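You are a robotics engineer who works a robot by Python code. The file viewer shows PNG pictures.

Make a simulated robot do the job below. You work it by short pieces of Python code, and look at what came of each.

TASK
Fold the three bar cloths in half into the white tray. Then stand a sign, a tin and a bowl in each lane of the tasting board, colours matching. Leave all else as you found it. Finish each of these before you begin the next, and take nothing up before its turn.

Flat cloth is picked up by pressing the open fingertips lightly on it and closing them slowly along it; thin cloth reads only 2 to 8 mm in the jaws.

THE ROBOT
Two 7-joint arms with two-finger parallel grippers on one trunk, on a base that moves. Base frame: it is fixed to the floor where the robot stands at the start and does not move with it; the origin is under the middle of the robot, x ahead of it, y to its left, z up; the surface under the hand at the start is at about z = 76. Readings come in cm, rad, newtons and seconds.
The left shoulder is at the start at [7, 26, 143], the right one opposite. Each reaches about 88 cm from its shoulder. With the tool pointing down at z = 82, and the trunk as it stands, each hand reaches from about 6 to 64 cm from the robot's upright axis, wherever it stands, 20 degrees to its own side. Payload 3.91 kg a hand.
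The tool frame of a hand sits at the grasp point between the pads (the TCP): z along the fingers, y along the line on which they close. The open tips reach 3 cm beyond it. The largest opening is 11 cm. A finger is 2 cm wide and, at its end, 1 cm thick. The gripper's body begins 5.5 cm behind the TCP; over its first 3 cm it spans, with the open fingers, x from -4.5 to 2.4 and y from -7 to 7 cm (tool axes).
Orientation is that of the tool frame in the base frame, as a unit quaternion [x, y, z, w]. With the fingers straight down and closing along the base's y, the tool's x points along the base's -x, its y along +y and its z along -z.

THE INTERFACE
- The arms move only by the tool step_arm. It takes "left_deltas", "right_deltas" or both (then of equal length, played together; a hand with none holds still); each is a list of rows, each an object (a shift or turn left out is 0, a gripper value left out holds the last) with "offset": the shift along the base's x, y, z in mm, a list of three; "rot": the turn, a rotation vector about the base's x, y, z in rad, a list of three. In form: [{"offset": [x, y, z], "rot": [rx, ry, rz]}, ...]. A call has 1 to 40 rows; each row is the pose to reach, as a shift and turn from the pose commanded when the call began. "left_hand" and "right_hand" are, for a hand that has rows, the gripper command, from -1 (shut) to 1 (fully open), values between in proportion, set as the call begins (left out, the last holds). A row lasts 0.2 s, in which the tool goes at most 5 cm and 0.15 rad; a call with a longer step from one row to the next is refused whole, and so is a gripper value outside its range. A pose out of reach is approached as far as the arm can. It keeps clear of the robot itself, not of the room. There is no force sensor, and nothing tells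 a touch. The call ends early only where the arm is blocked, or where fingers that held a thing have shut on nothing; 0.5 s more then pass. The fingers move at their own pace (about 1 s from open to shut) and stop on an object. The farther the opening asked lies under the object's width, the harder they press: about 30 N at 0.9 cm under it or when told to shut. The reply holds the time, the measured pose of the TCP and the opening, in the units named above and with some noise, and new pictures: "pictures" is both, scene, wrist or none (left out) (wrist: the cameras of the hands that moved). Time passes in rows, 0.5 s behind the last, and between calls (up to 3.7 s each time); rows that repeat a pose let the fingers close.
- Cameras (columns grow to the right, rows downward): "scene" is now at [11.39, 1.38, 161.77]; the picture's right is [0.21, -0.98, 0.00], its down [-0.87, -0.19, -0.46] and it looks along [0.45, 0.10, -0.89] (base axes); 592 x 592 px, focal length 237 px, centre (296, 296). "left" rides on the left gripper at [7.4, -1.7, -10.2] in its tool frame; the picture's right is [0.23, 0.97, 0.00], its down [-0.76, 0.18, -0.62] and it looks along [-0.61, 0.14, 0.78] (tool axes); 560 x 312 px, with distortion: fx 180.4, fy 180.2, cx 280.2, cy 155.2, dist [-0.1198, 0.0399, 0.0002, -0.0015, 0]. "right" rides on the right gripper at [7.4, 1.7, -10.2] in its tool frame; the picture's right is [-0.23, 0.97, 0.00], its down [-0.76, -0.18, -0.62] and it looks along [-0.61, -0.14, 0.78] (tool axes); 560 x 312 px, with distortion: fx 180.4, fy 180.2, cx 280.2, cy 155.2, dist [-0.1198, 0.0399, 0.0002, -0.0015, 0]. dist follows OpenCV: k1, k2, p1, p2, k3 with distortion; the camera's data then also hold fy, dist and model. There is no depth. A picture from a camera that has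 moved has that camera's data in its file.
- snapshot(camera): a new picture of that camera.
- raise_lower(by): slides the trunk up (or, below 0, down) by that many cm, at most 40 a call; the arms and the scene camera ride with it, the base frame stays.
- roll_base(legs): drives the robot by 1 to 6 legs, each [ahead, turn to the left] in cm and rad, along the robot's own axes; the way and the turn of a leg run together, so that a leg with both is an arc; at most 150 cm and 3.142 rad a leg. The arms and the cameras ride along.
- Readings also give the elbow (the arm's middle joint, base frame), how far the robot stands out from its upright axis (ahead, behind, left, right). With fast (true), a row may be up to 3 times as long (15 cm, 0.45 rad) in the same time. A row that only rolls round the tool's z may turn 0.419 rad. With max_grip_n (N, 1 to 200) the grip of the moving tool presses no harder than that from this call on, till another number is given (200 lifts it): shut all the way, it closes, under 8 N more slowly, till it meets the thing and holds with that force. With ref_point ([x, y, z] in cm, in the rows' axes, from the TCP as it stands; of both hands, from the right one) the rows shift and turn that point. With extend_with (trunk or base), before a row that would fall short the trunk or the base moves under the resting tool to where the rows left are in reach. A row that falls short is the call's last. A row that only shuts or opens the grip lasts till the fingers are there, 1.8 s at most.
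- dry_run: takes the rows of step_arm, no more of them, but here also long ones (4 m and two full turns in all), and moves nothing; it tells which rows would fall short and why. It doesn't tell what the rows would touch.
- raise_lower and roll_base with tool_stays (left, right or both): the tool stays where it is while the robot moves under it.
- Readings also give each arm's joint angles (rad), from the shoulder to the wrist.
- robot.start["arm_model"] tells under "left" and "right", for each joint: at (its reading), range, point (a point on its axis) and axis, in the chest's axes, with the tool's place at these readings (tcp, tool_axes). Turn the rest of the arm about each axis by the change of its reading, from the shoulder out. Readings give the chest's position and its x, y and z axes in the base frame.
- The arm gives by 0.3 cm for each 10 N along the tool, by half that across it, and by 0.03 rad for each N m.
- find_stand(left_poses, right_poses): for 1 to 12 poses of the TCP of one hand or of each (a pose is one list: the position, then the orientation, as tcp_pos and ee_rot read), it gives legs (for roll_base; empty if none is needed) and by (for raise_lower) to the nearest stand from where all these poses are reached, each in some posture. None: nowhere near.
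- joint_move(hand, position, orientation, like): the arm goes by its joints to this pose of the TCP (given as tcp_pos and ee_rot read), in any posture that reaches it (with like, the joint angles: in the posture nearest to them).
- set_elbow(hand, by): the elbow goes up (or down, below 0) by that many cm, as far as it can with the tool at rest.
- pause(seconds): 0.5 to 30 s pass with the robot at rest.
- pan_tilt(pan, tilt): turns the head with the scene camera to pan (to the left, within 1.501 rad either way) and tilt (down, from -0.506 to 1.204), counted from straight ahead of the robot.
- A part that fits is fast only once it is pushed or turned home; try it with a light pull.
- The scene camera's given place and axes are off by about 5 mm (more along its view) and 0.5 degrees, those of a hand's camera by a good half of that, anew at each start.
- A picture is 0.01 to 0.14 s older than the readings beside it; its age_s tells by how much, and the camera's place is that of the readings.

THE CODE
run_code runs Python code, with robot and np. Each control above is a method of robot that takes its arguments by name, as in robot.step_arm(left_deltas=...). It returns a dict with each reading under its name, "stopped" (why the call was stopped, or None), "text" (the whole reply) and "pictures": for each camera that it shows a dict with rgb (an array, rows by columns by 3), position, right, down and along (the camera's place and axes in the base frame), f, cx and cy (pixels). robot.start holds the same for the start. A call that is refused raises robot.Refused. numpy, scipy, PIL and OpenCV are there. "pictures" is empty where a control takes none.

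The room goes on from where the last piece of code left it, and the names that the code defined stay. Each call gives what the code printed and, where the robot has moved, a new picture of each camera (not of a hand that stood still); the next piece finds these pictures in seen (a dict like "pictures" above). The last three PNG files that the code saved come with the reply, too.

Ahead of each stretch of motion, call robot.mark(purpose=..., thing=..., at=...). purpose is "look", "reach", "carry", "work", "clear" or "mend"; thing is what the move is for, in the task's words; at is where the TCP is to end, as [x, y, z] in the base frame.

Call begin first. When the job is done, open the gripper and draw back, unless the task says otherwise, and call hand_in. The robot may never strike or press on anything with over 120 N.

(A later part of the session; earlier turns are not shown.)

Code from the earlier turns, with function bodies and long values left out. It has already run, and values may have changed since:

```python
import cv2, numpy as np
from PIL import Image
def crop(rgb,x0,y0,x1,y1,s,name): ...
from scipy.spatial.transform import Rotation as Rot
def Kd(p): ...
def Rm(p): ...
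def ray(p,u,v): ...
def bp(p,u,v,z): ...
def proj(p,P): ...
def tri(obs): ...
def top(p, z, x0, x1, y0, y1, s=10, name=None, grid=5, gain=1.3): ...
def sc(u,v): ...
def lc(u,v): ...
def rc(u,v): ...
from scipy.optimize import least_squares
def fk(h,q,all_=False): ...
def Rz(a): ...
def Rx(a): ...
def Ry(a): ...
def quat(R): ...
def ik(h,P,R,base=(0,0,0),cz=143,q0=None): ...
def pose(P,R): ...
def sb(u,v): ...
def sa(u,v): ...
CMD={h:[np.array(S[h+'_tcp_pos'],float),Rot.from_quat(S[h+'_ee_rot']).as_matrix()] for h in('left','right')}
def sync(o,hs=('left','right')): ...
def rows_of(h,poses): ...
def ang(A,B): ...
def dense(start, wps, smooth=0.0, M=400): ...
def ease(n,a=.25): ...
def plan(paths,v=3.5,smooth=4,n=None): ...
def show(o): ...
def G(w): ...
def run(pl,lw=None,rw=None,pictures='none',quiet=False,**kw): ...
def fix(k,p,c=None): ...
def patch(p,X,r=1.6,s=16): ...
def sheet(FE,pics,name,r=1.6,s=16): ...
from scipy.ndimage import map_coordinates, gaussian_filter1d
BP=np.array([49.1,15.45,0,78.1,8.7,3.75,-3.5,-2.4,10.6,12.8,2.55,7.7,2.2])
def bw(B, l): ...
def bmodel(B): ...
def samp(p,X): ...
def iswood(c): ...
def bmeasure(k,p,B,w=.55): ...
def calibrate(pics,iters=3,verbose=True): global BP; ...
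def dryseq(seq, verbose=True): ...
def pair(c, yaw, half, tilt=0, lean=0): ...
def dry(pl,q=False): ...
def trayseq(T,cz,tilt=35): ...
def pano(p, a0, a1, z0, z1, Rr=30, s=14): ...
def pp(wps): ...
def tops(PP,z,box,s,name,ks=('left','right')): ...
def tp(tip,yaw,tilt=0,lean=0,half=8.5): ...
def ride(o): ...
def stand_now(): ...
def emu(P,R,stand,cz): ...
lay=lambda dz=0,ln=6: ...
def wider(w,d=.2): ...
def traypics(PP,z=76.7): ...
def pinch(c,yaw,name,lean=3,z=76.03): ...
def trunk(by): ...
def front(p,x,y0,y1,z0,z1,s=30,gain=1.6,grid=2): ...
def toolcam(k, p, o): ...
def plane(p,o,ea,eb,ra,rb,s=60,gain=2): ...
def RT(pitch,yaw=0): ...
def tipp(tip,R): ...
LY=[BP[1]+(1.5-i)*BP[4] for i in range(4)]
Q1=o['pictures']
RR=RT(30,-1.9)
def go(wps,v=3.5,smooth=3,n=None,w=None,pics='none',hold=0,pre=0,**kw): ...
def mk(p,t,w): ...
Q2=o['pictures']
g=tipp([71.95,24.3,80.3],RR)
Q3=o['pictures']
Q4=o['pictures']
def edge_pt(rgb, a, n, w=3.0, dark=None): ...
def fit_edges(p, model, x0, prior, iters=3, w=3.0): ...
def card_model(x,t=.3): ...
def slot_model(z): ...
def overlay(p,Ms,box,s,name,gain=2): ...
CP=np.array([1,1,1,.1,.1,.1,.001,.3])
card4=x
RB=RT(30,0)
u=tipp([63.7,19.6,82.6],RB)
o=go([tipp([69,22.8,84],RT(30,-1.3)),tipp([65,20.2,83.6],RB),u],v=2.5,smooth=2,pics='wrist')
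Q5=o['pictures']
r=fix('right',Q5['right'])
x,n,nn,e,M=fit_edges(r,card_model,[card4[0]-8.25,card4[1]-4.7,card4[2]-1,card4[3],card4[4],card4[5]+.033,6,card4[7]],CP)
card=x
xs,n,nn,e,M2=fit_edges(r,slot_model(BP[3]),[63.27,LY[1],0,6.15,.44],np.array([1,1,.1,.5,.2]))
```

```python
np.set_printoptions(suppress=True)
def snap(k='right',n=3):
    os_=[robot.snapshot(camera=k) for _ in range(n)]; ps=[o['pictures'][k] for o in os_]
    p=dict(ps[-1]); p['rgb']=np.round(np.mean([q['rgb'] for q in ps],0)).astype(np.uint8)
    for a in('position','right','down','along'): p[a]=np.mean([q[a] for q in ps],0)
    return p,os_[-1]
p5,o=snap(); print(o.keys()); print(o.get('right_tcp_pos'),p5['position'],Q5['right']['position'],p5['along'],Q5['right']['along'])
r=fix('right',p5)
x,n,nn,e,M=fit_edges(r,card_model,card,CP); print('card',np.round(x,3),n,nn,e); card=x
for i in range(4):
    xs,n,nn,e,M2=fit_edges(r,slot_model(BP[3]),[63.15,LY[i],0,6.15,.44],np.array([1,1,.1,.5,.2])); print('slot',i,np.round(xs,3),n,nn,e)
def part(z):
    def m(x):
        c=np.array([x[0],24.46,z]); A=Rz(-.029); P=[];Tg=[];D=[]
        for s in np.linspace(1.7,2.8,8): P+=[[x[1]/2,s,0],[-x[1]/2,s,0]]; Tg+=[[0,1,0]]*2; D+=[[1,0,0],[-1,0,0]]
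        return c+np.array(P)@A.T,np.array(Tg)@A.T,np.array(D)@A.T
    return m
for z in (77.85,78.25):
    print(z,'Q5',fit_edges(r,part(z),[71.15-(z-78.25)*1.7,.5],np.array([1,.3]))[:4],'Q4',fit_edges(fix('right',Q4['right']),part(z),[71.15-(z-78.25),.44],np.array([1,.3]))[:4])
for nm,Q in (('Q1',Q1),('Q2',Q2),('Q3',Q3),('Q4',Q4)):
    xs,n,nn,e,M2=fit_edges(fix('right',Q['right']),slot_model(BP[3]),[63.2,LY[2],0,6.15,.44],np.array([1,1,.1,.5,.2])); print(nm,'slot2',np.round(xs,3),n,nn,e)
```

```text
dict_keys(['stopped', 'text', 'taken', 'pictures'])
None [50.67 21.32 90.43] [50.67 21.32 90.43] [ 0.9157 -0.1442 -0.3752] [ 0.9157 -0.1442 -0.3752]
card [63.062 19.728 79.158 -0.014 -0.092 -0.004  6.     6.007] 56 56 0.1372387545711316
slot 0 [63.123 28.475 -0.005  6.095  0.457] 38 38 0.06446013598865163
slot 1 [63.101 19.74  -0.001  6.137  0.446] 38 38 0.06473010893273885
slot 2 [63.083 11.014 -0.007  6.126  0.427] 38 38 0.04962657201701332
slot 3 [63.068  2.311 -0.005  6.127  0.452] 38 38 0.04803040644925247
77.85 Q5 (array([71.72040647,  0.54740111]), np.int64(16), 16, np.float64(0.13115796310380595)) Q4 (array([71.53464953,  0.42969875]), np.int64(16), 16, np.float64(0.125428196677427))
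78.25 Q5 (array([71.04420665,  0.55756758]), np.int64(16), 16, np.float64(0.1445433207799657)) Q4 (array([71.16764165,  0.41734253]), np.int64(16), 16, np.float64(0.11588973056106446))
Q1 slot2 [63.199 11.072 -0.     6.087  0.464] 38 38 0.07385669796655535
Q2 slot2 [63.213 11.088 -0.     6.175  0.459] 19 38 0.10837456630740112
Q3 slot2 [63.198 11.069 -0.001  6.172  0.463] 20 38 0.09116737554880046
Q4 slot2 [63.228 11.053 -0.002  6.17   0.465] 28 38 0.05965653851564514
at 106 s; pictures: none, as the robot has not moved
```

```python
def about(pose,pt,rv,d):
    A=Rot.from_rotvec(rv).as_matrix(); pt=np.array(pt,float)
    return (pt+A@(pose[0]-pt)+d,A@pose[1])
base=tuple(CMD['right']); cb=card[:3].copy(); rv=[.004,.045,0]
w1=about(base,cb,rv,[.03,0,-.75]); w2=about(base,cb,rv,[.14,0,-1.1]); w3=about(base,cb,rv,[.14,0,-1.5])
mk('carry','yellow sign',w3)
o=run({'right':[about(base,cb,np.array(rv)/2,[0,0,-.35]),w1,w2,w3]},quiet=True); show(o)
p6,_=snap(); r=fix('right',p6)
x,n,nn,e,M=fit_edges(r,card_model,card+[.14,0,-1.5,0,.045,0,0,0],CP); print('card',np.round(x,3),n,nn,e)
overlay(r,[],(200,50,360,180),7,'a.png')
```

```text
stopped: None t 107.3
left [29.03, 48.03, 86.06] err [0.03 0.03 0.06] rot err 0.005 w 2.01 elbow [-1.3, 51.5, 106.4] q [0.332, 0.496, -1.175, 1.857, 0.126, -1.656, 0.321]
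right [62.62, 19.57, 83.79] err [ 0.01 -0.01  0.06] rot err 0.005 w 5.97 elbow [49.3, -10.6, 105.7] q [0.339, 0.4, -0.822, 1.573, -0.302, -1.45, 1.752]
base [8.82, 6.97, 0.662] chest [9.04, 6.94, 138.73] out [54.0, 28.0, 49.0, 47.0]
card [63.449 19.642 77.698 -0.042 -0.122 -0.037  6.     6.173] 56 56 0.14455200292404558
at 107 s; pictures: scene, right, a.png
```

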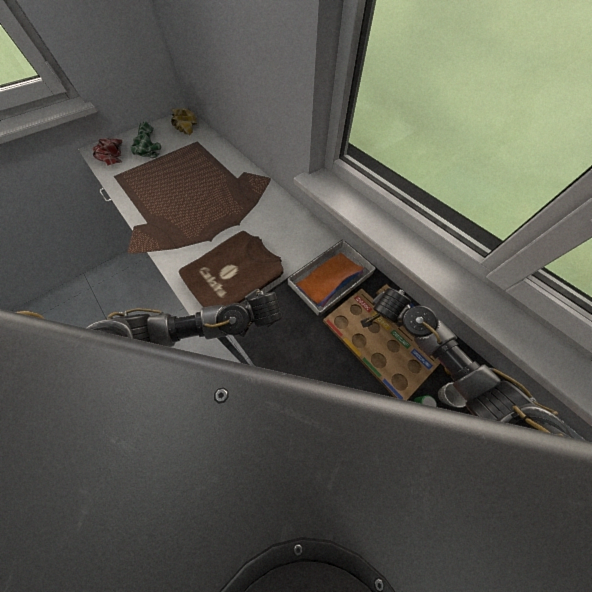

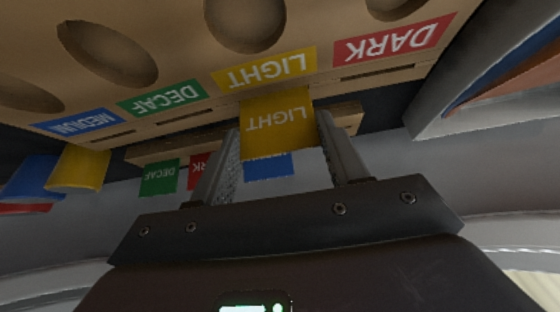

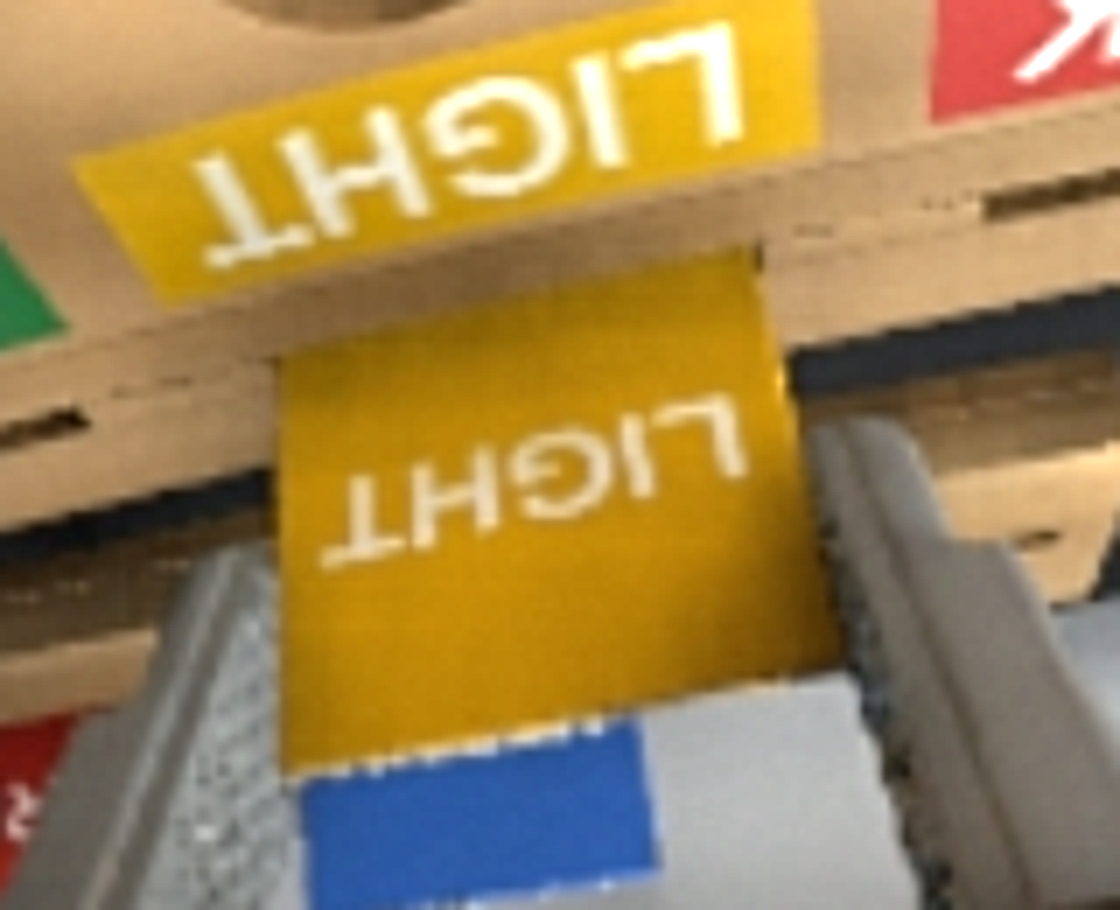

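```python
w4=about(base,cb,rv,[.14,.02,-2.3]); mk('carry','yellow sign',w4)
o=go([w4],n=3,smooth=0)
b=tuple(CMD['right'])
SY={'blue':16.7,'red':8.95,'green':1.2}
def sx(y): return 71.165+.029*(y-24.46)
h=tipp([sx(16.7)+.3,16.6,84],RR); mk('clear','yellow sign',(b[0]+[0,0,3.8],b[1]))
o=run({'right':[b,(b[0]+[0,0,.5],b[1]),(b[0]+[0,0,2],b[1]),(b[0]+[.3,0,3.9],b[1])]},rw=6.6,quiet=True); assert not o['stopped']
mk('reach','blue sign',h)
o=go([tipp([68,18,85],RT(29,-1)),h],v=3,smooth=2,w=6.3)
p7,_=snap(); r=fix('right',p7)
Image.fromarray(np.vstack([front(r,70.8,-3,23,76,86,50,grid=1),top(r,BP[3],60,74,-3,23,50,grid=1,gain=1.6)])).save('b.png')
```

```text
t 108.2 tcp [62.63, 19.6, 83.01] err [0.02 0.   0.08] rot [ 0.001 -0.006 -0.003] w 5.97 elbow [49.5, -10.5, 105.9] q [0.349, 0.401, -0.852, 1.545, -0.284, -1.426, 1.761]
t 111.8 tcp [69.79, 16.73, 86.67] err [0.05 0.08 0.07] rot [-0.002  0.002 -0.005] w 6.27 elbow [50.8, -11.8, 106.8] q [0.351, 0.443, -0.641, 1.553, -0.393, -1.428, 1.691]
at 112 s; pictures: scene, right, b.png
```

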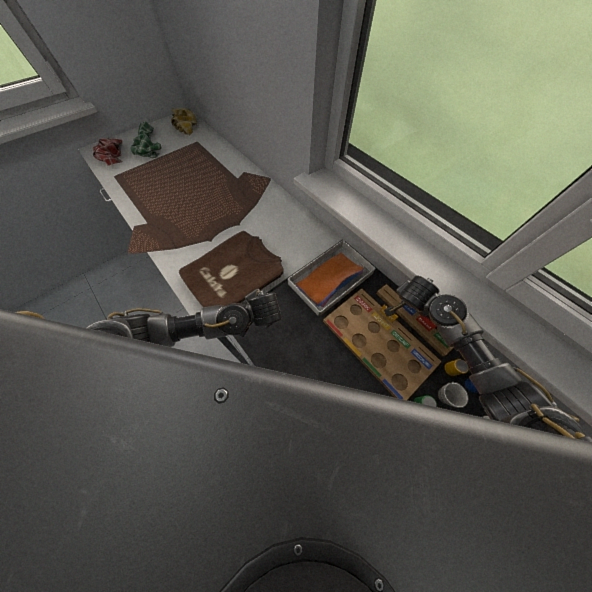

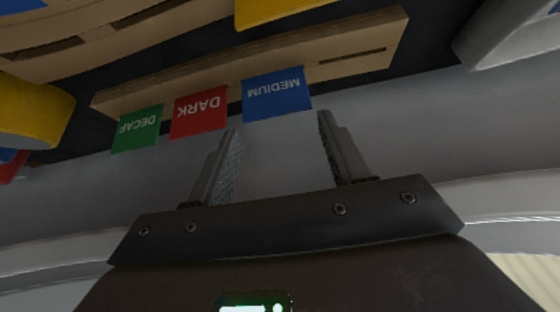

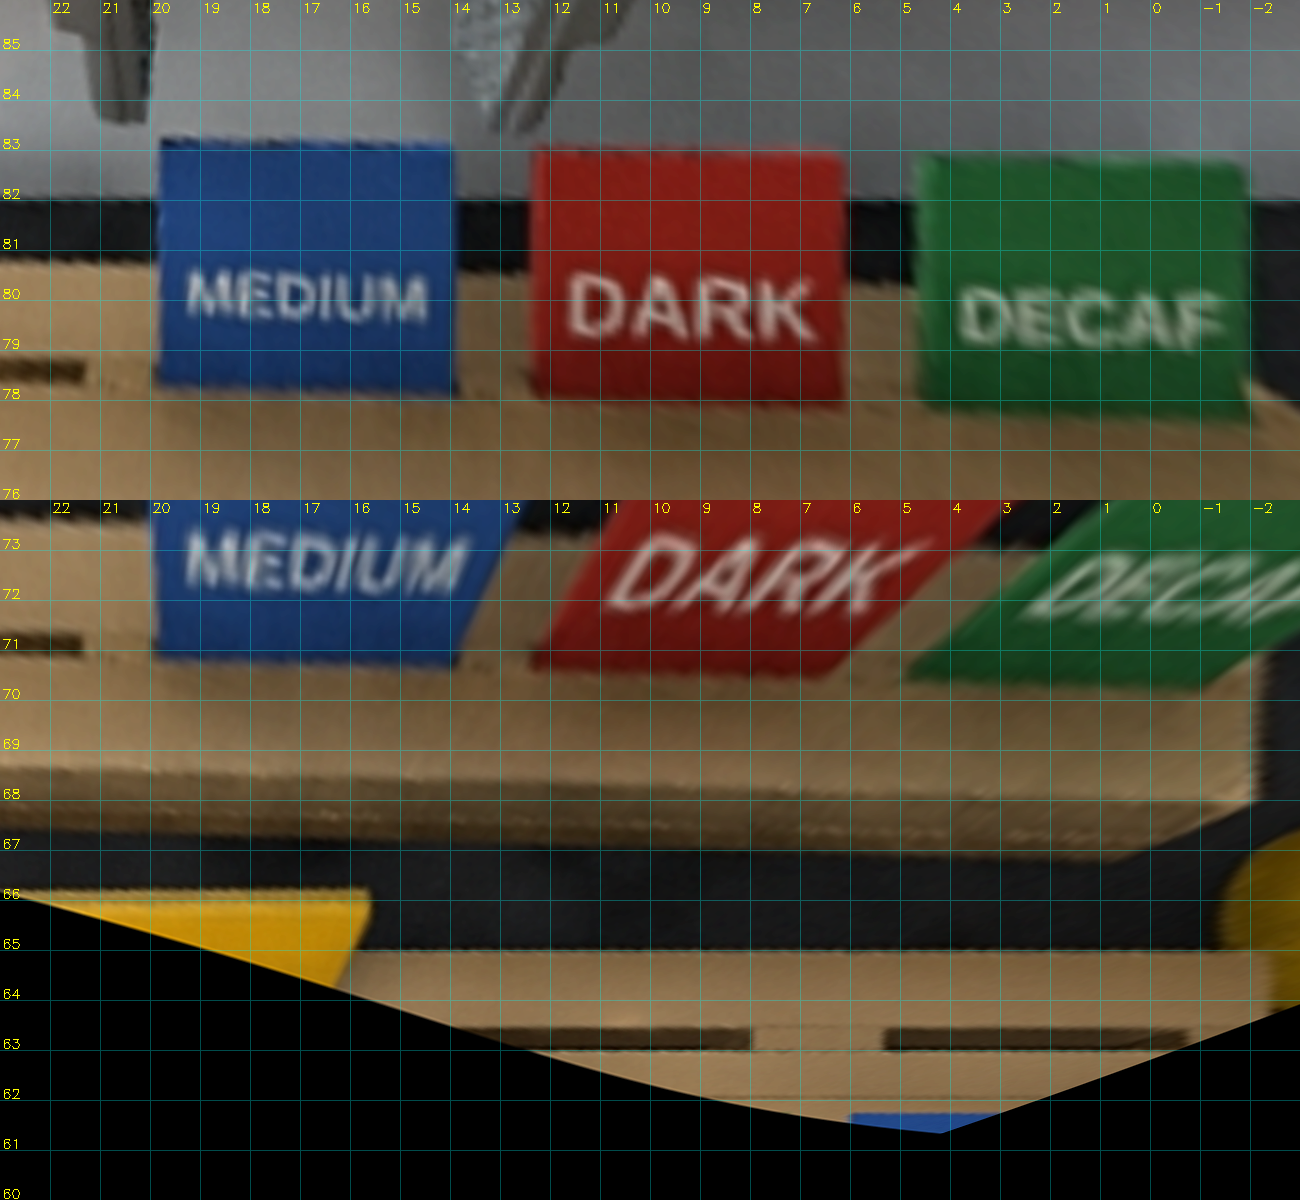

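```python
def pick_sign(name,ys):
    g=tipp([sx(ys)+.785,ys-.17,80.3],RR); mk('reach',name,g)
    o=go([tipp([sx(ys)+.6,ys-.17,83.2],RR),g],n=5,smooth=1)
    o=go([g],n=2,smooth=0,w=0,max_grip_n=10,hold=1); tg=np.array(o['right_tcp_pos'])
    assert 5.8<o['right_grip_width']<6.1
    u=(g[0]+[0,0,3.3],g[1]); mk('carry',name,u)
    o=go([u],n=4,smooth=0,pics='wrist'); r=fix('right',o['pictures']['right']); t=np.array(o['right_tcp_pos'])
    xs,n,nn,e,M2=fit_edges(r,slot_model(78.25),[sx(ys),ys,-.029,6.15,.44],np.array([1,1,.1,.5,.2])); print('rack slot',np.round(xs,3),n,nn,e,'slot-tcp',np.round(xs[:2]-t[:2],3),'gripped',np.round(xs[:2]-tg[:2],3))
    x,n,nn,e,M=fit_edges(r,card_model,[t[0]+.75,t[1]+.1,t[2]-5.95,0,-.04,-.025,6.0,5.9],CP); print('card',np.round(x,3),n,nn,e,'card-tcp',np.round(x[:3]-t,3))
    return xs[:2]-t[:2]
def over_slot(name,lane,mid):
    u=tipp([63.8,LY[lane]-.08+.02*(1.5-abs(lane-0)*0-1.5),82.6],RB); mk('carry',name,u)
    o=go(mid+[u],v=3,smooth=2); t=np.array(o['right_tcp_pos'])
    p,_=snap(); r=fix('right',p)
    x,n,nn,e,M=fit_edges(r,card_model,[t[0]+.78,t[1]+.13,t[2]-5.97,0,-.04,0,6.0,5.9],CP); print('card',np.round(x,3),n,nn,e,'card-tcp',np.round(x[:3]-t,3))
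    xs,n,nn,e,M2=fit_edges(r,slot_model(78.25),[63.1,LY[lane]+.05,0,6.15,.44],np.array([1,1,.1,.5,.2])); print('slot',np.round(xs,3),n,nn,e,'slot-tcp',np.round(xs[:2]-t[:2],3))
    overlay(r,[(M,(255,0,0)),(M2,(0,255,255))],(200,50,360,180),7,'a.png')
    return x,xs,t
rel=pick_sign('blue sign',16.85)
card,slot,t=over_slot('blue sign',3,[tipp([68,15,84],RT(30,-1.5)),tipp([66.5,6,84],RT(30,-.5)),tipp([64.3,2.4,83.5],RB)])
```

```text
t 113.3 tcp [70.18, 16.78, 82.9] err [-0.05  0.05  0.  ] rot [-0.002  0.002 -0.005] w 6.27 elbow [51.8, -11.3, 107.3] q [0.393, 0.456, -0.777, 1.421, -0.298, -1.309, 1.71]
t 114.6 tcp [70.21, 16.78, 82.98] err [-0.02  0.05  0.08] rot [-0.002  0.002 -0.005] w 5.95 elbow [51.8, -11.3, 107.3] q [0.393, 0.456, -0.773, 1.422, -0.302, -1.311, 1.71]
t 116.0 tcp [70.22, 16.8, 86.31] err [-0.01  0.07  0.11] rot [-0.002  0.002 -0.005] w 5.95 elbow [51.0, -11.7, 106.9] q [0.358, 0.443, -0.649, 1.529, -0.372, -1.408, 1.672]
rack slot [70.959 16.907 -0.033  6.012  0.442] 38 38 0.0676438626459345 slot-tcp [0.739 0.107] gripped [0.749 0.127]
card [70.974 16.913 80.396  0.009  0.016 -0.023  6.     5.84 ] 56 56 0.1449156551096065 card-tcp [ 0.754  0.113 -5.914]
t 118.3 tcp [62.31, 2.14, 85.29] err [0.01 0.11 0.09] rot [-0.001  0.002 -0.004] w 5.93 elbow [48.5, -27.2, 110.5] q [0.024, 0.78, -0.709, 1.927, -0.276, -1.349, 1.813]
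card [63.089  2.278 79.349  0.007  0.007  0.007  6.     5.815] 56 56 0.11318508954403794 card-tcp [ 0.779  0.138 -5.941]
slot [63.104  2.16  -0.005  6.002  0.445] 38 38 0.08674624333051854 slot-tcp [0.794 0.02 ]
at 118 s; pictures: scene, right, a.png
```

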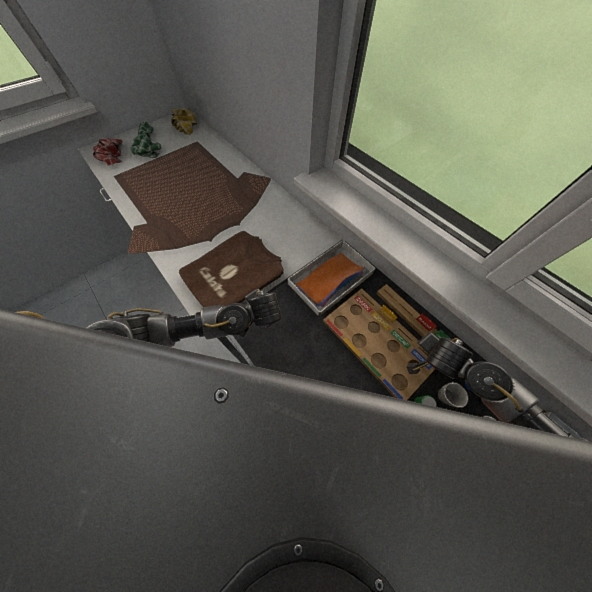

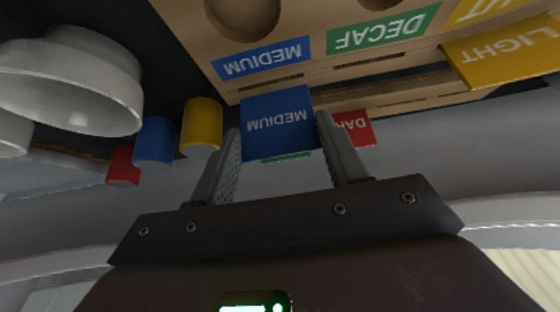

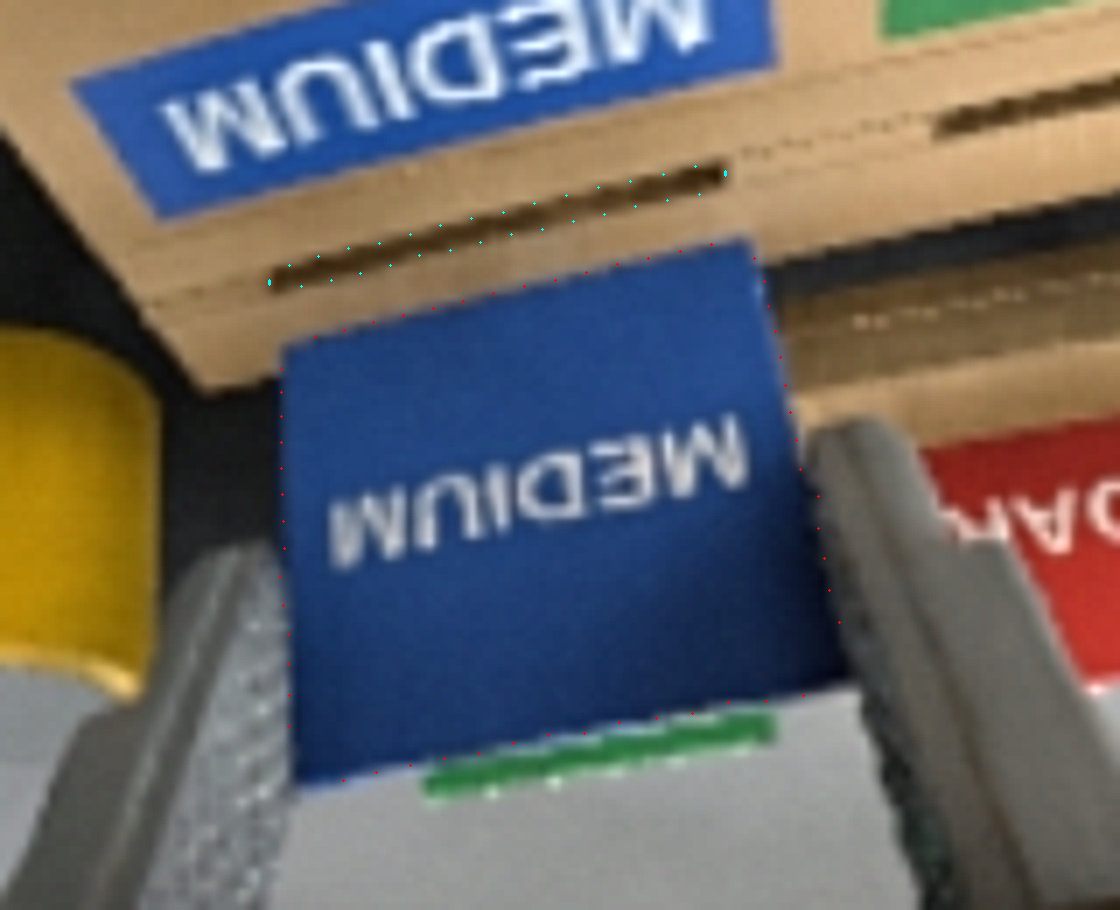

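```python
def start_in(name,card,slot,dx,dy,pitch=0):
    global base,cb,rv,dd
    base=tuple(CMD['right']); cb=card[:3].copy(); rv=np.array([-card[3]*.7,pitch,(slot[2]-card[5])*.8]); dz=85.21-t[2]; dd=np.array([dx,dy,dz])
    rows=[about(base,cb,rv/2,dd+[-.1,0,-.35]),about(base,cb,rv,dd+[-.11,0,-.75]),about(base,cb,rv,dd+[0,0,-1.1]),about(base,cb,rv,dd+[0,0,-1.5])]
    mk('carry',name,rows[-1]); p0,_=snap(n=2)
    o=run({'right':rows},quiet=True); print(o['right_tcp_pos'],np.round(np.array(o['right_tcp_pos'])-CMD['right'][0],2),o['right_grip_width'])
    p,_=snap(n=2)
    box=(250,105,310,150); f=lambda q:q['rgb'][box[1]:box[3],box[0]:box[2]].astype(np.float32).sum(2)
    print('shift of the sign in the picture',np.round(cv2.phaseCorrelate(f(p0),f(p),cv2.createHanningWindow((60,45),cv2.CV_32F))[0],2))
    overlay(p,[],(200,50,360,180),7,'a.png')
start_in('blue sign',card,slot,.04,-.1)
```

```text
[62.3, 2.07, 83.67] [-0.04  0.11  0.05] 5.93
shift of the sign in the picture [-0.01  0.58]
at 120 s; pictures: scene, right, a.png
```

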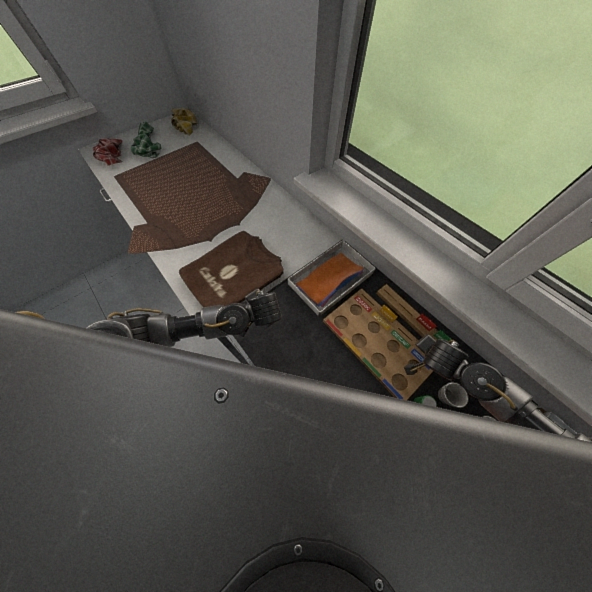

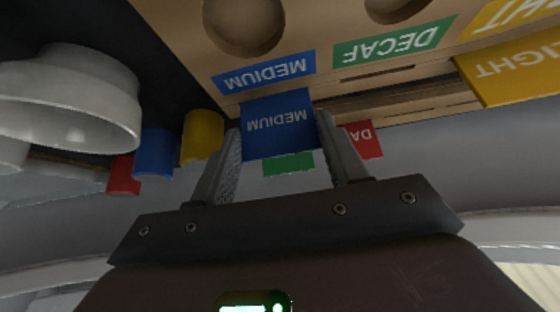

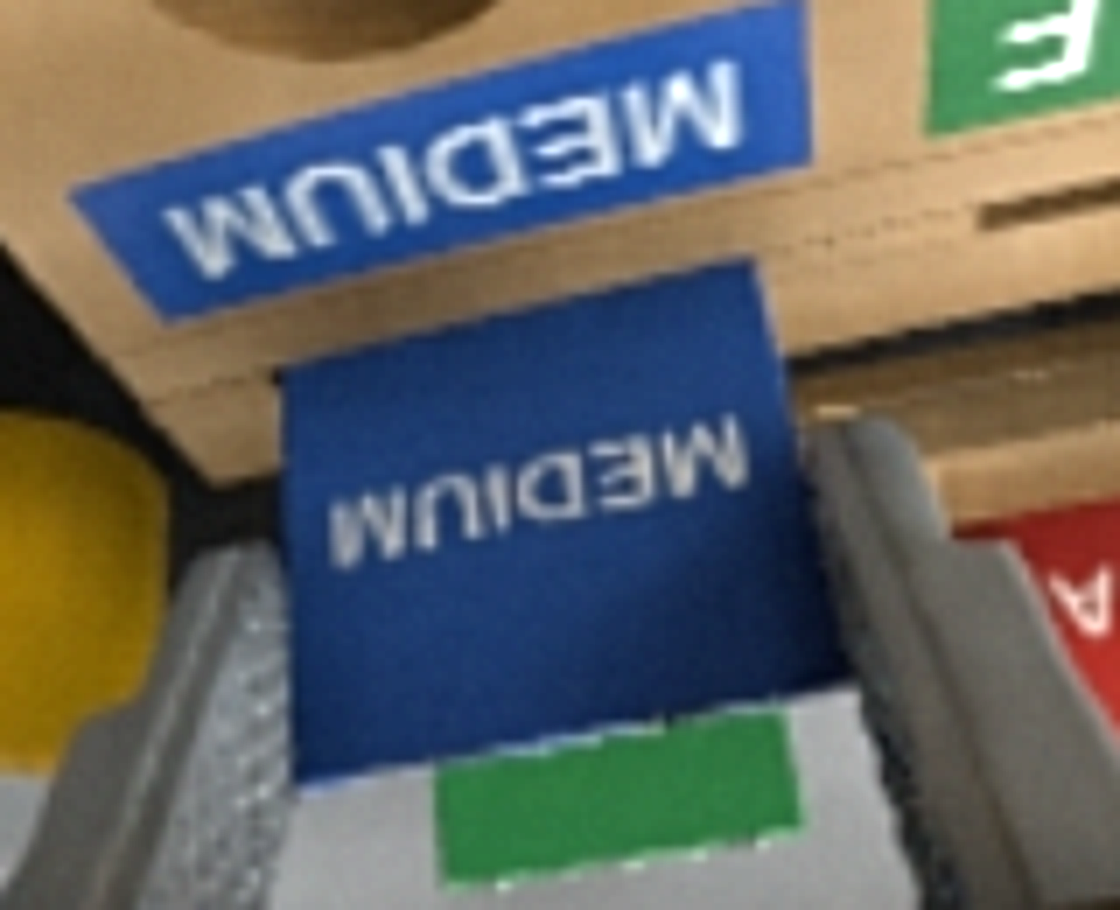

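```python
def finish_sign(name):
    w4=about(base,cb,rv,dd+[0,0,-2.3]); mk('carry',name,w4)
    o=go([w4],n=3,smooth=0)
    b=tuple(CMD['right']); mk('clear',name,(b[0]+[0,0,3.9],b[1]))
    o=run({'right':[b,(b[0]+[0,0,.5],b[1]),(b[0]+[0,0,2],b[1]),(b[0]+[.3,0,3.9],b[1])]},rw=6.6,quiet=True); assert not o['stopped']
def hover_sign(name,ys,mid):
    h=tipp([sx(ys)+.3,ys-.17,84],RR); mk('reach',name,h)
    o=go(mid+[h],v=3,smooth=2,w=6.3)
    p,_=snap(); r=fix('right',p)
    Image.fromarray(np.vstack([front(r,sx(ys)-.15,ys-9,ys+9,76,86,60,grid=1),top(r,BP[3],60,74,ys-9,ys+9,60,grid=1,gain=1.6)])).save('b.png')
    return r
finish_sign('blue sign')
r=hover_sign('green sign',1.7,[tipp([67.5,1.8,84.8],RT(30,-1))])
```

```text
t 120.5 tcp [62.32, 2.03, 82.92] err [-0.02  0.07  0.1 ] rot [ 0.005  0.002 -0.005] w 5.93 elbow [49.8, -26.5, 111.0] q [0.089, 0.799, -0.86, 1.85, -0.157, -1.295, 1.817]
t 123.5 tcp [69.28, 1.59, 86.68] err [-0.03  0.01  0.08] rot [0.    0.005 0.002] w 6.34 elbow [46.5, -24.8, 108.0] q [-0.002, 0.648, -0.314, 1.805, -0.548, -1.3, 1.705]
at 124 s; pictures: scene, right, b.png
```

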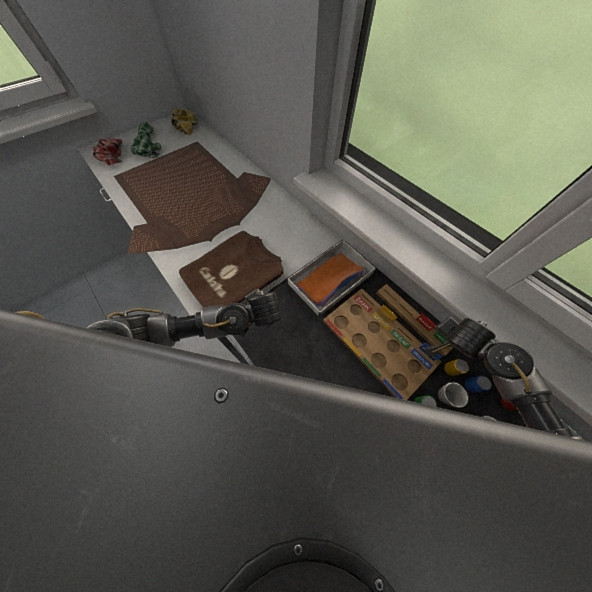

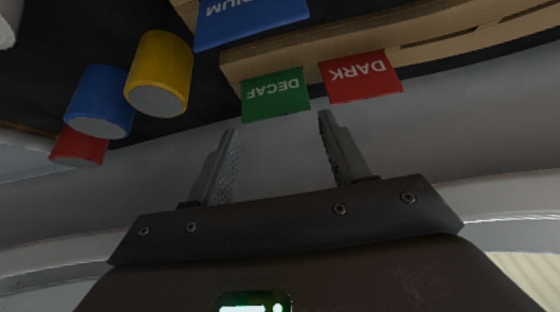

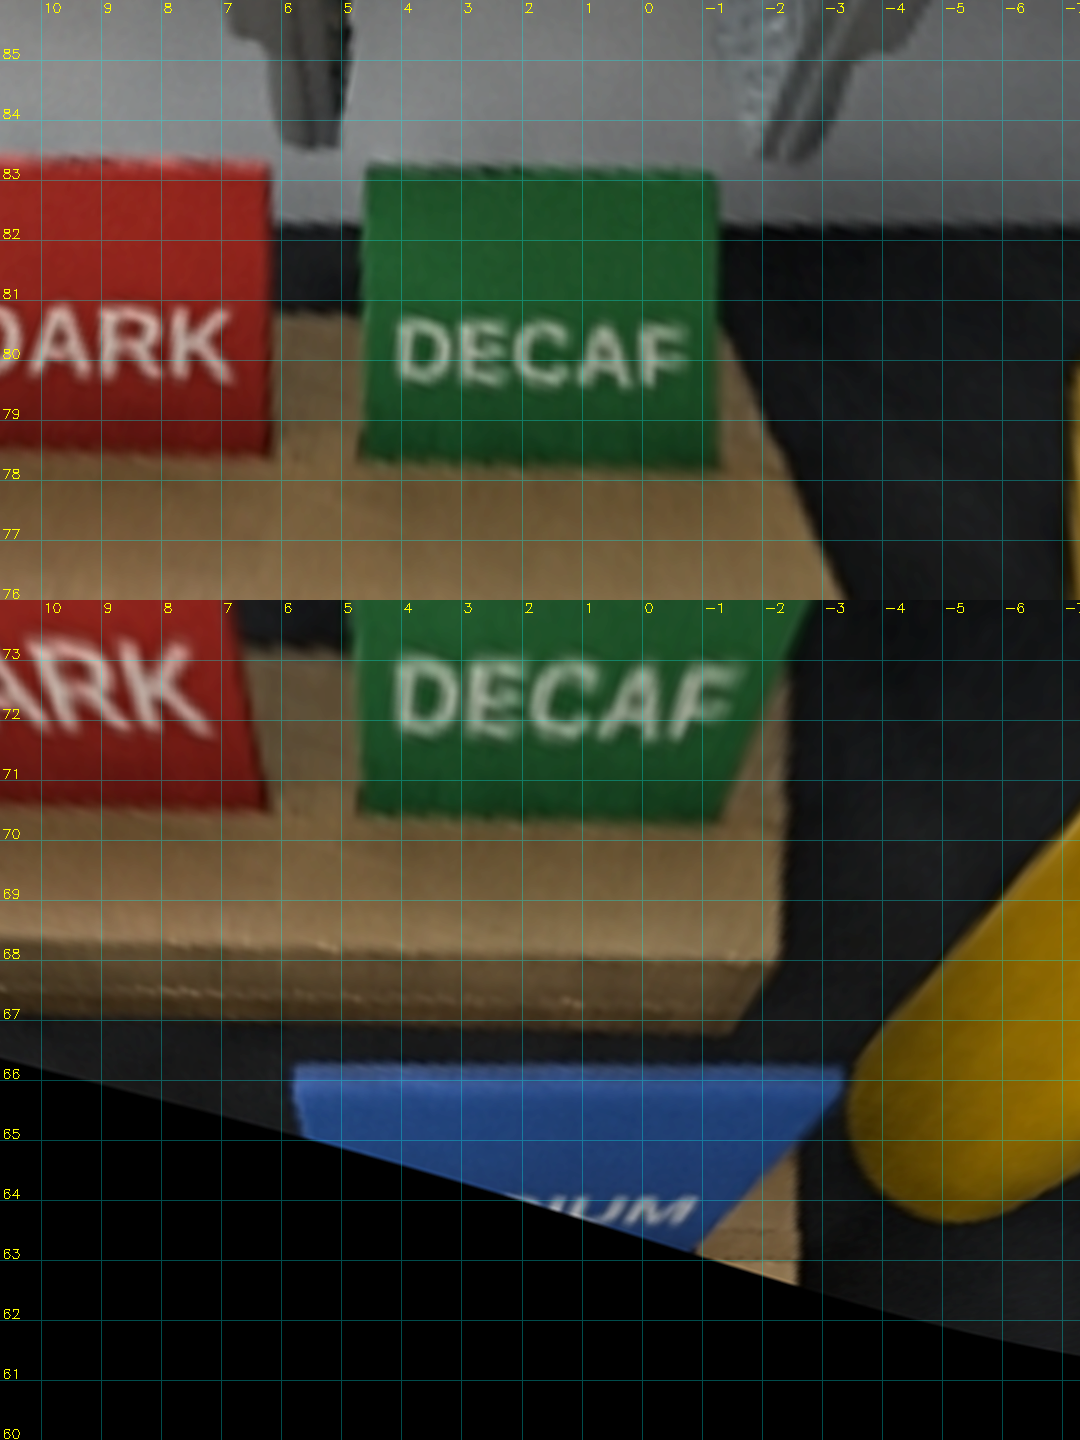

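```python
rel=pick_sign('green sign',1.73)
card,slot,t=over_slot('green sign',2,[tipp([67.5,3.5,84],RT(30,-1.3)),tipp([66,9,84],RT(30,-.5)),tipp([64.2,10.7,83.5],RB)])
```

```text
t 125.0 tcp [69.72, 1.67, 82.94] err [-0.07  0.06  0.04] rot [0.    0.005 0.002] w 6.34 elbow [48.3, -24.8, 109.0] q [0.058, 0.7, -0.522, 1.684, -0.335, -1.196, 1.672]
t 126.3 tcp [69.76, 1.65, 82.93] err [-0.03  0.04  0.03] rot [0.    0.005 0.002] w 5.93 elbow [48.3, -24.7, 109.0] q [0.058, 0.7, -0.522, 1.682, -0.337, -1.194, 1.67]
t 127.4 tcp [69.79, 1.64, 86.28] err [-0.    0.03  0.08] rot [0.002 0.005 0.003] w 5.93 elbow [46.7, -24.7, 108.0] q [0.009, 0.651, -0.328, 1.78, -0.518, -1.281, 1.682]
rack slot [70.555  1.757 -0.032  6.025  0.452] 38 38 0.07625148629129988 slot-tcp [0.765 0.117] gripped [0.795 0.107]
card [70.567  1.78  80.351  0.01   0.018 -0.023  6.     5.845] 56 56 0.11073004670126502 card-tcp [ 0.777  0.14  -5.929]
t 129.1 tcp [62.33, 10.89, 85.28] err [0.03 0.08 0.08] rot [-0.001  0.004 -0.004] w 5.93 elbow [49.1, -19.2, 107.1] q [0.194, 0.59, -0.773, 1.806, -0.312, -1.461, 1.791]
card [63.182 11.008 79.286 -0.002 -0.01  -0.005  6.     5.894] 56 56 0.12957598343735702 card-tcp [ 0.852  0.118 -5.994]
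slot [63.114 10.967 -0.005  6.045  0.445] 38 38 0.0699741218003559 slot-tcp [0.784 0.077]
at 129 s; pictures: scene, right, a.png
```

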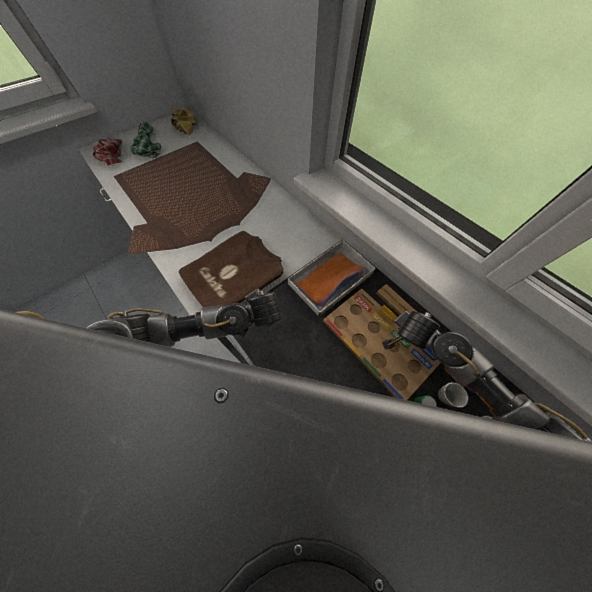

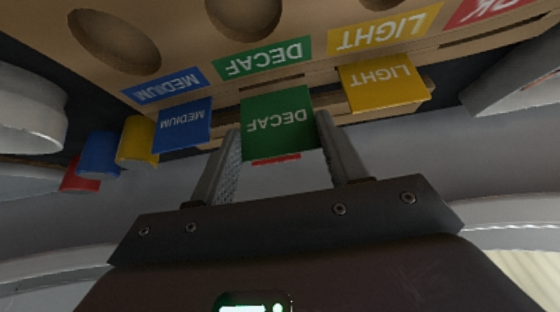

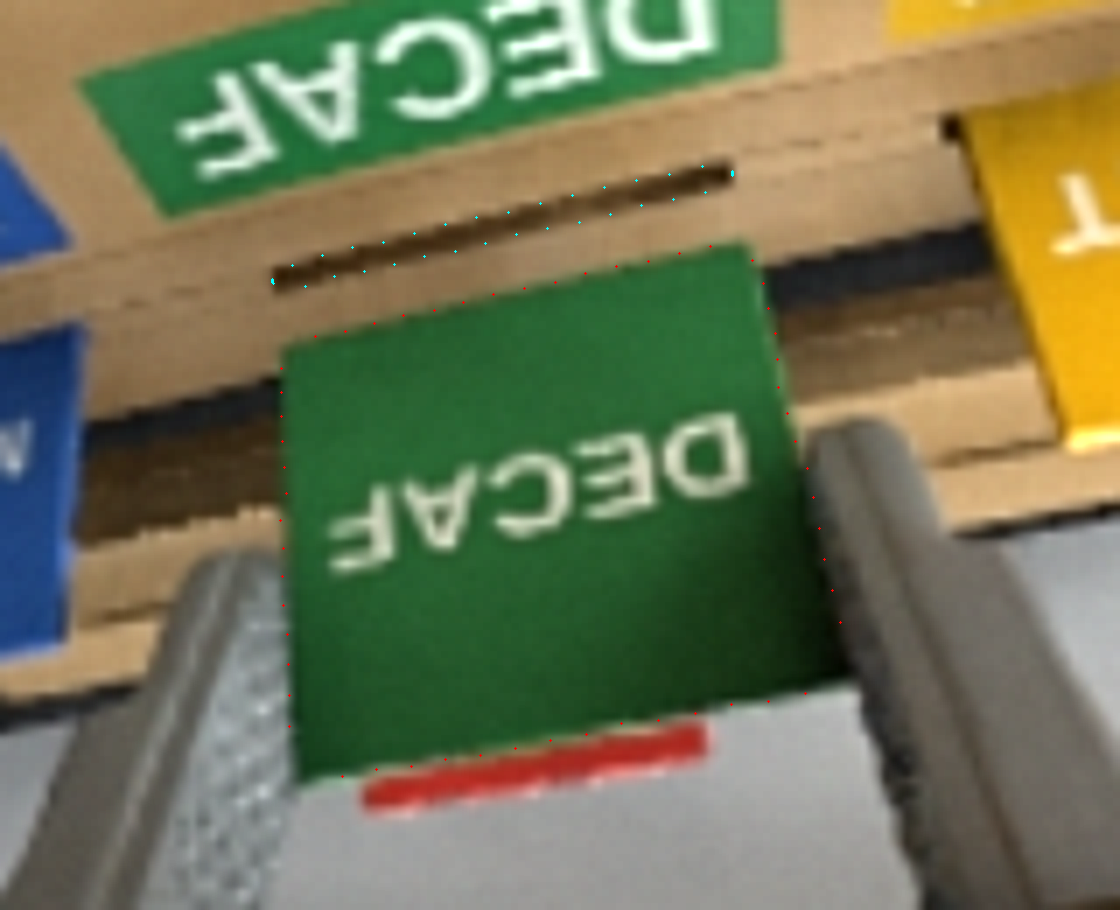

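```python
start_in('green sign',card,slot,.01,-.045)
```

```text
[62.33, 10.86, 83.67] [0.02 0.1  0.04] 5.93
shift of the sign in the picture [-0.    0.48]
at 130 s; pictures: scene, right, a.png
```

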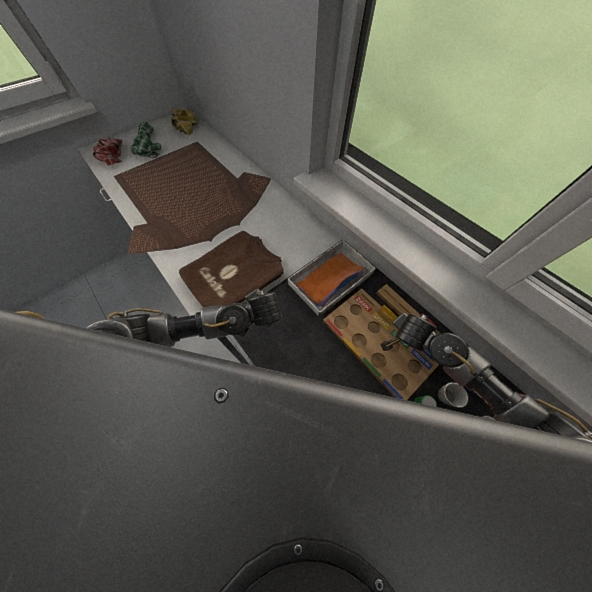

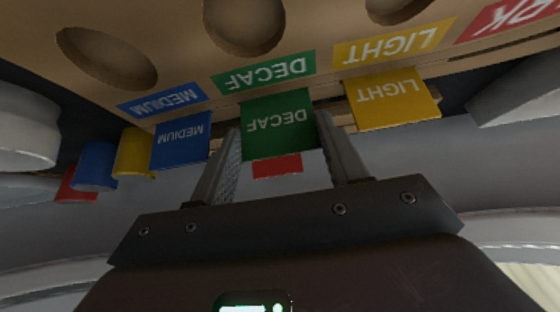

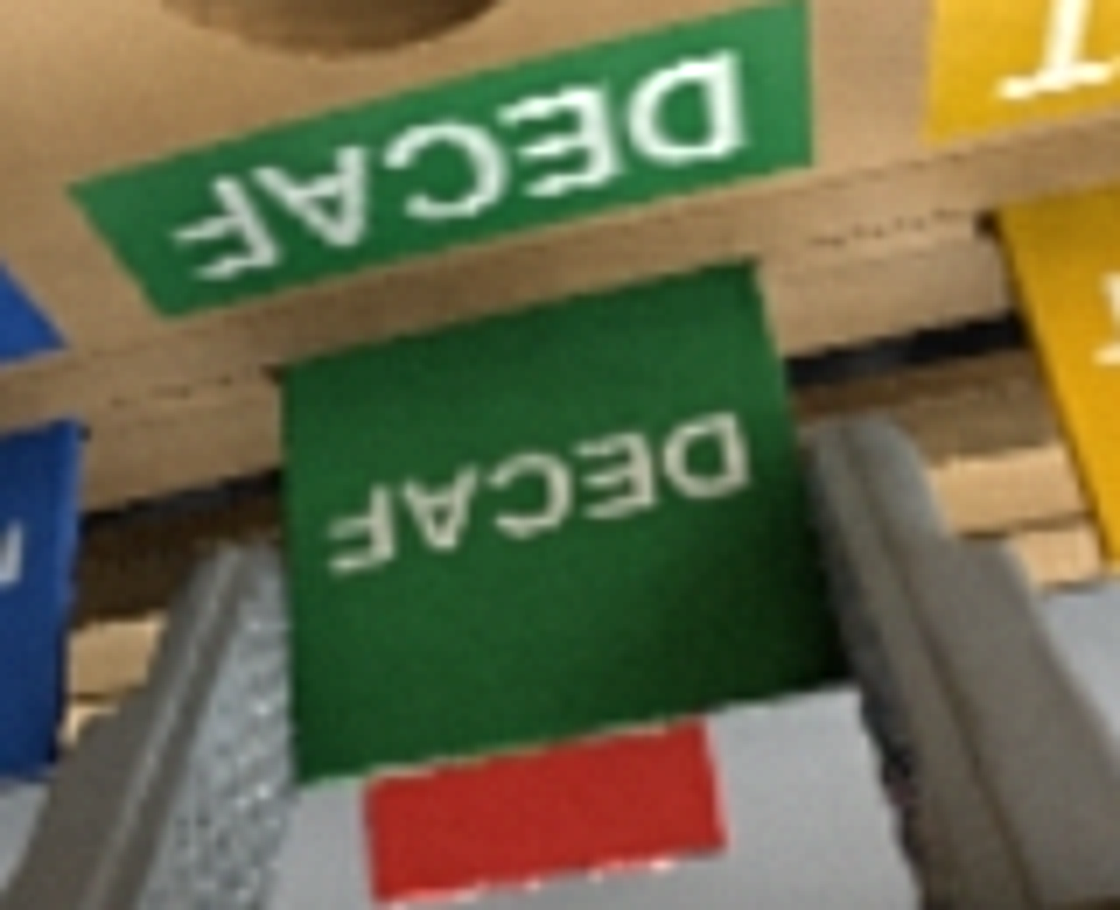

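```python
finish_sign('green sign')
r=hover_sign('red sign',9.3,[tipp([67.5,10,84.8],RT(30,-1))])
x,n,nn,e,M=fit_edges(r,card_model,[70.65,9.3,78.3,0,0,-.03,6.0,4.8],np.array([.1,1,.3,.1,.05,.02,.3,.5])); print('red in rack',np.round(x,3),n,nn,e)
assert abs(x[1]-9.3)<.15
rel=pick_sign('red sign',9.31)
card,slot,t=over_slot('red sign',0,[tipp([68,12,84.2],RT(30,-1.5)),tipp([67.3,24,84.2],RT(30,-.5)),tipp([64.4,28.2,83.6],RB)])
```

```text
t 131.1 tcp [62.31, 10.85, 82.93] err [-0.    0.09  0.1 ] rot [-0.003  0.004 -0.003] w 5.93 elbow [50.3, -18.8, 107.7] q [0.241, 0.609, -0.894, 1.731, -0.253, -1.393, 1.831]
t 134.2 tcp [69.51, 9.22, 86.67] err [-0.02  0.04  0.07] rot [0.001 0.005 0.   ] w 6.34 elbow [48.6, -18.5, 106.7] q [0.176, 0.548, -0.48, 1.702, -0.461, -1.386, 1.677]
red in rack [70.635  9.277 78.115 -0.004 -0.004 -0.035  5.904  4.822] 56 56 0.15995701590503023
t 135.5 tcp [69.97, 9.27, 82.93] err [-0.04  0.08  0.03] rot [-0.001  0.006 -0.   ] w 6.34 elbow [50.3, -18.3, 107.6] q [0.234, 0.583, -0.654, 1.576, -0.326, -1.274, 1.691]
t 136.7 tcp [70.0, 9.27, 82.93] err [-0.01  0.08  0.03] rot [-0.001  0.006 -0.   ] w 5.93 elbow [50.31, -18.2, 107.6] q [0.234, 0.583, -0.654, 1.574, -0.328, -1.272, 1.691]
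t 137.9 tcp [69.94, 9.24, 86.25] err [-0.07  0.05  0.05] rot [-0.002  0.008  0.002] w 5.93 elbow [48.8, -18.4, 106.8] q [0.183, 0.548, -0.489, 1.679, -0.44, -1.368, 1.658]
rack slot [70.739  9.326 -0.029  6.034  0.426] 38 38 0.0720419672851974 slot-tcp [0.799 0.086] gripped [0.739 0.056]
card [70.69   9.368 80.31   0.009  0.018 -0.021  6.     5.853] 54 56 0.12508602578545927 card-tcp [ 0.75   0.128 -5.94 ]
t 140.5 tcp [62.28, 28.46, 85.22] err [-0.02  0.08  0.02] rot [ 0.001 -0.003 -0.002] w 5.93 elbow [50.2, -1.9, 107.1] q [0.515, 0.236, -0.963, 1.365, -0.225, -1.475, 1.761]
card [63.085 28.618 79.302  0.006  0.001  0.007  6.     5.815] 56 56 0.0801509863413776 card-tcp [ 0.805  0.158 -5.918]
slot [63.122 28.537 -0.002  6.059  0.459] 38 38 0.047396072574302985 slot-tcp [0.842 0.077]
at 141 s; pictures: scene, right, b.png, a.png
```

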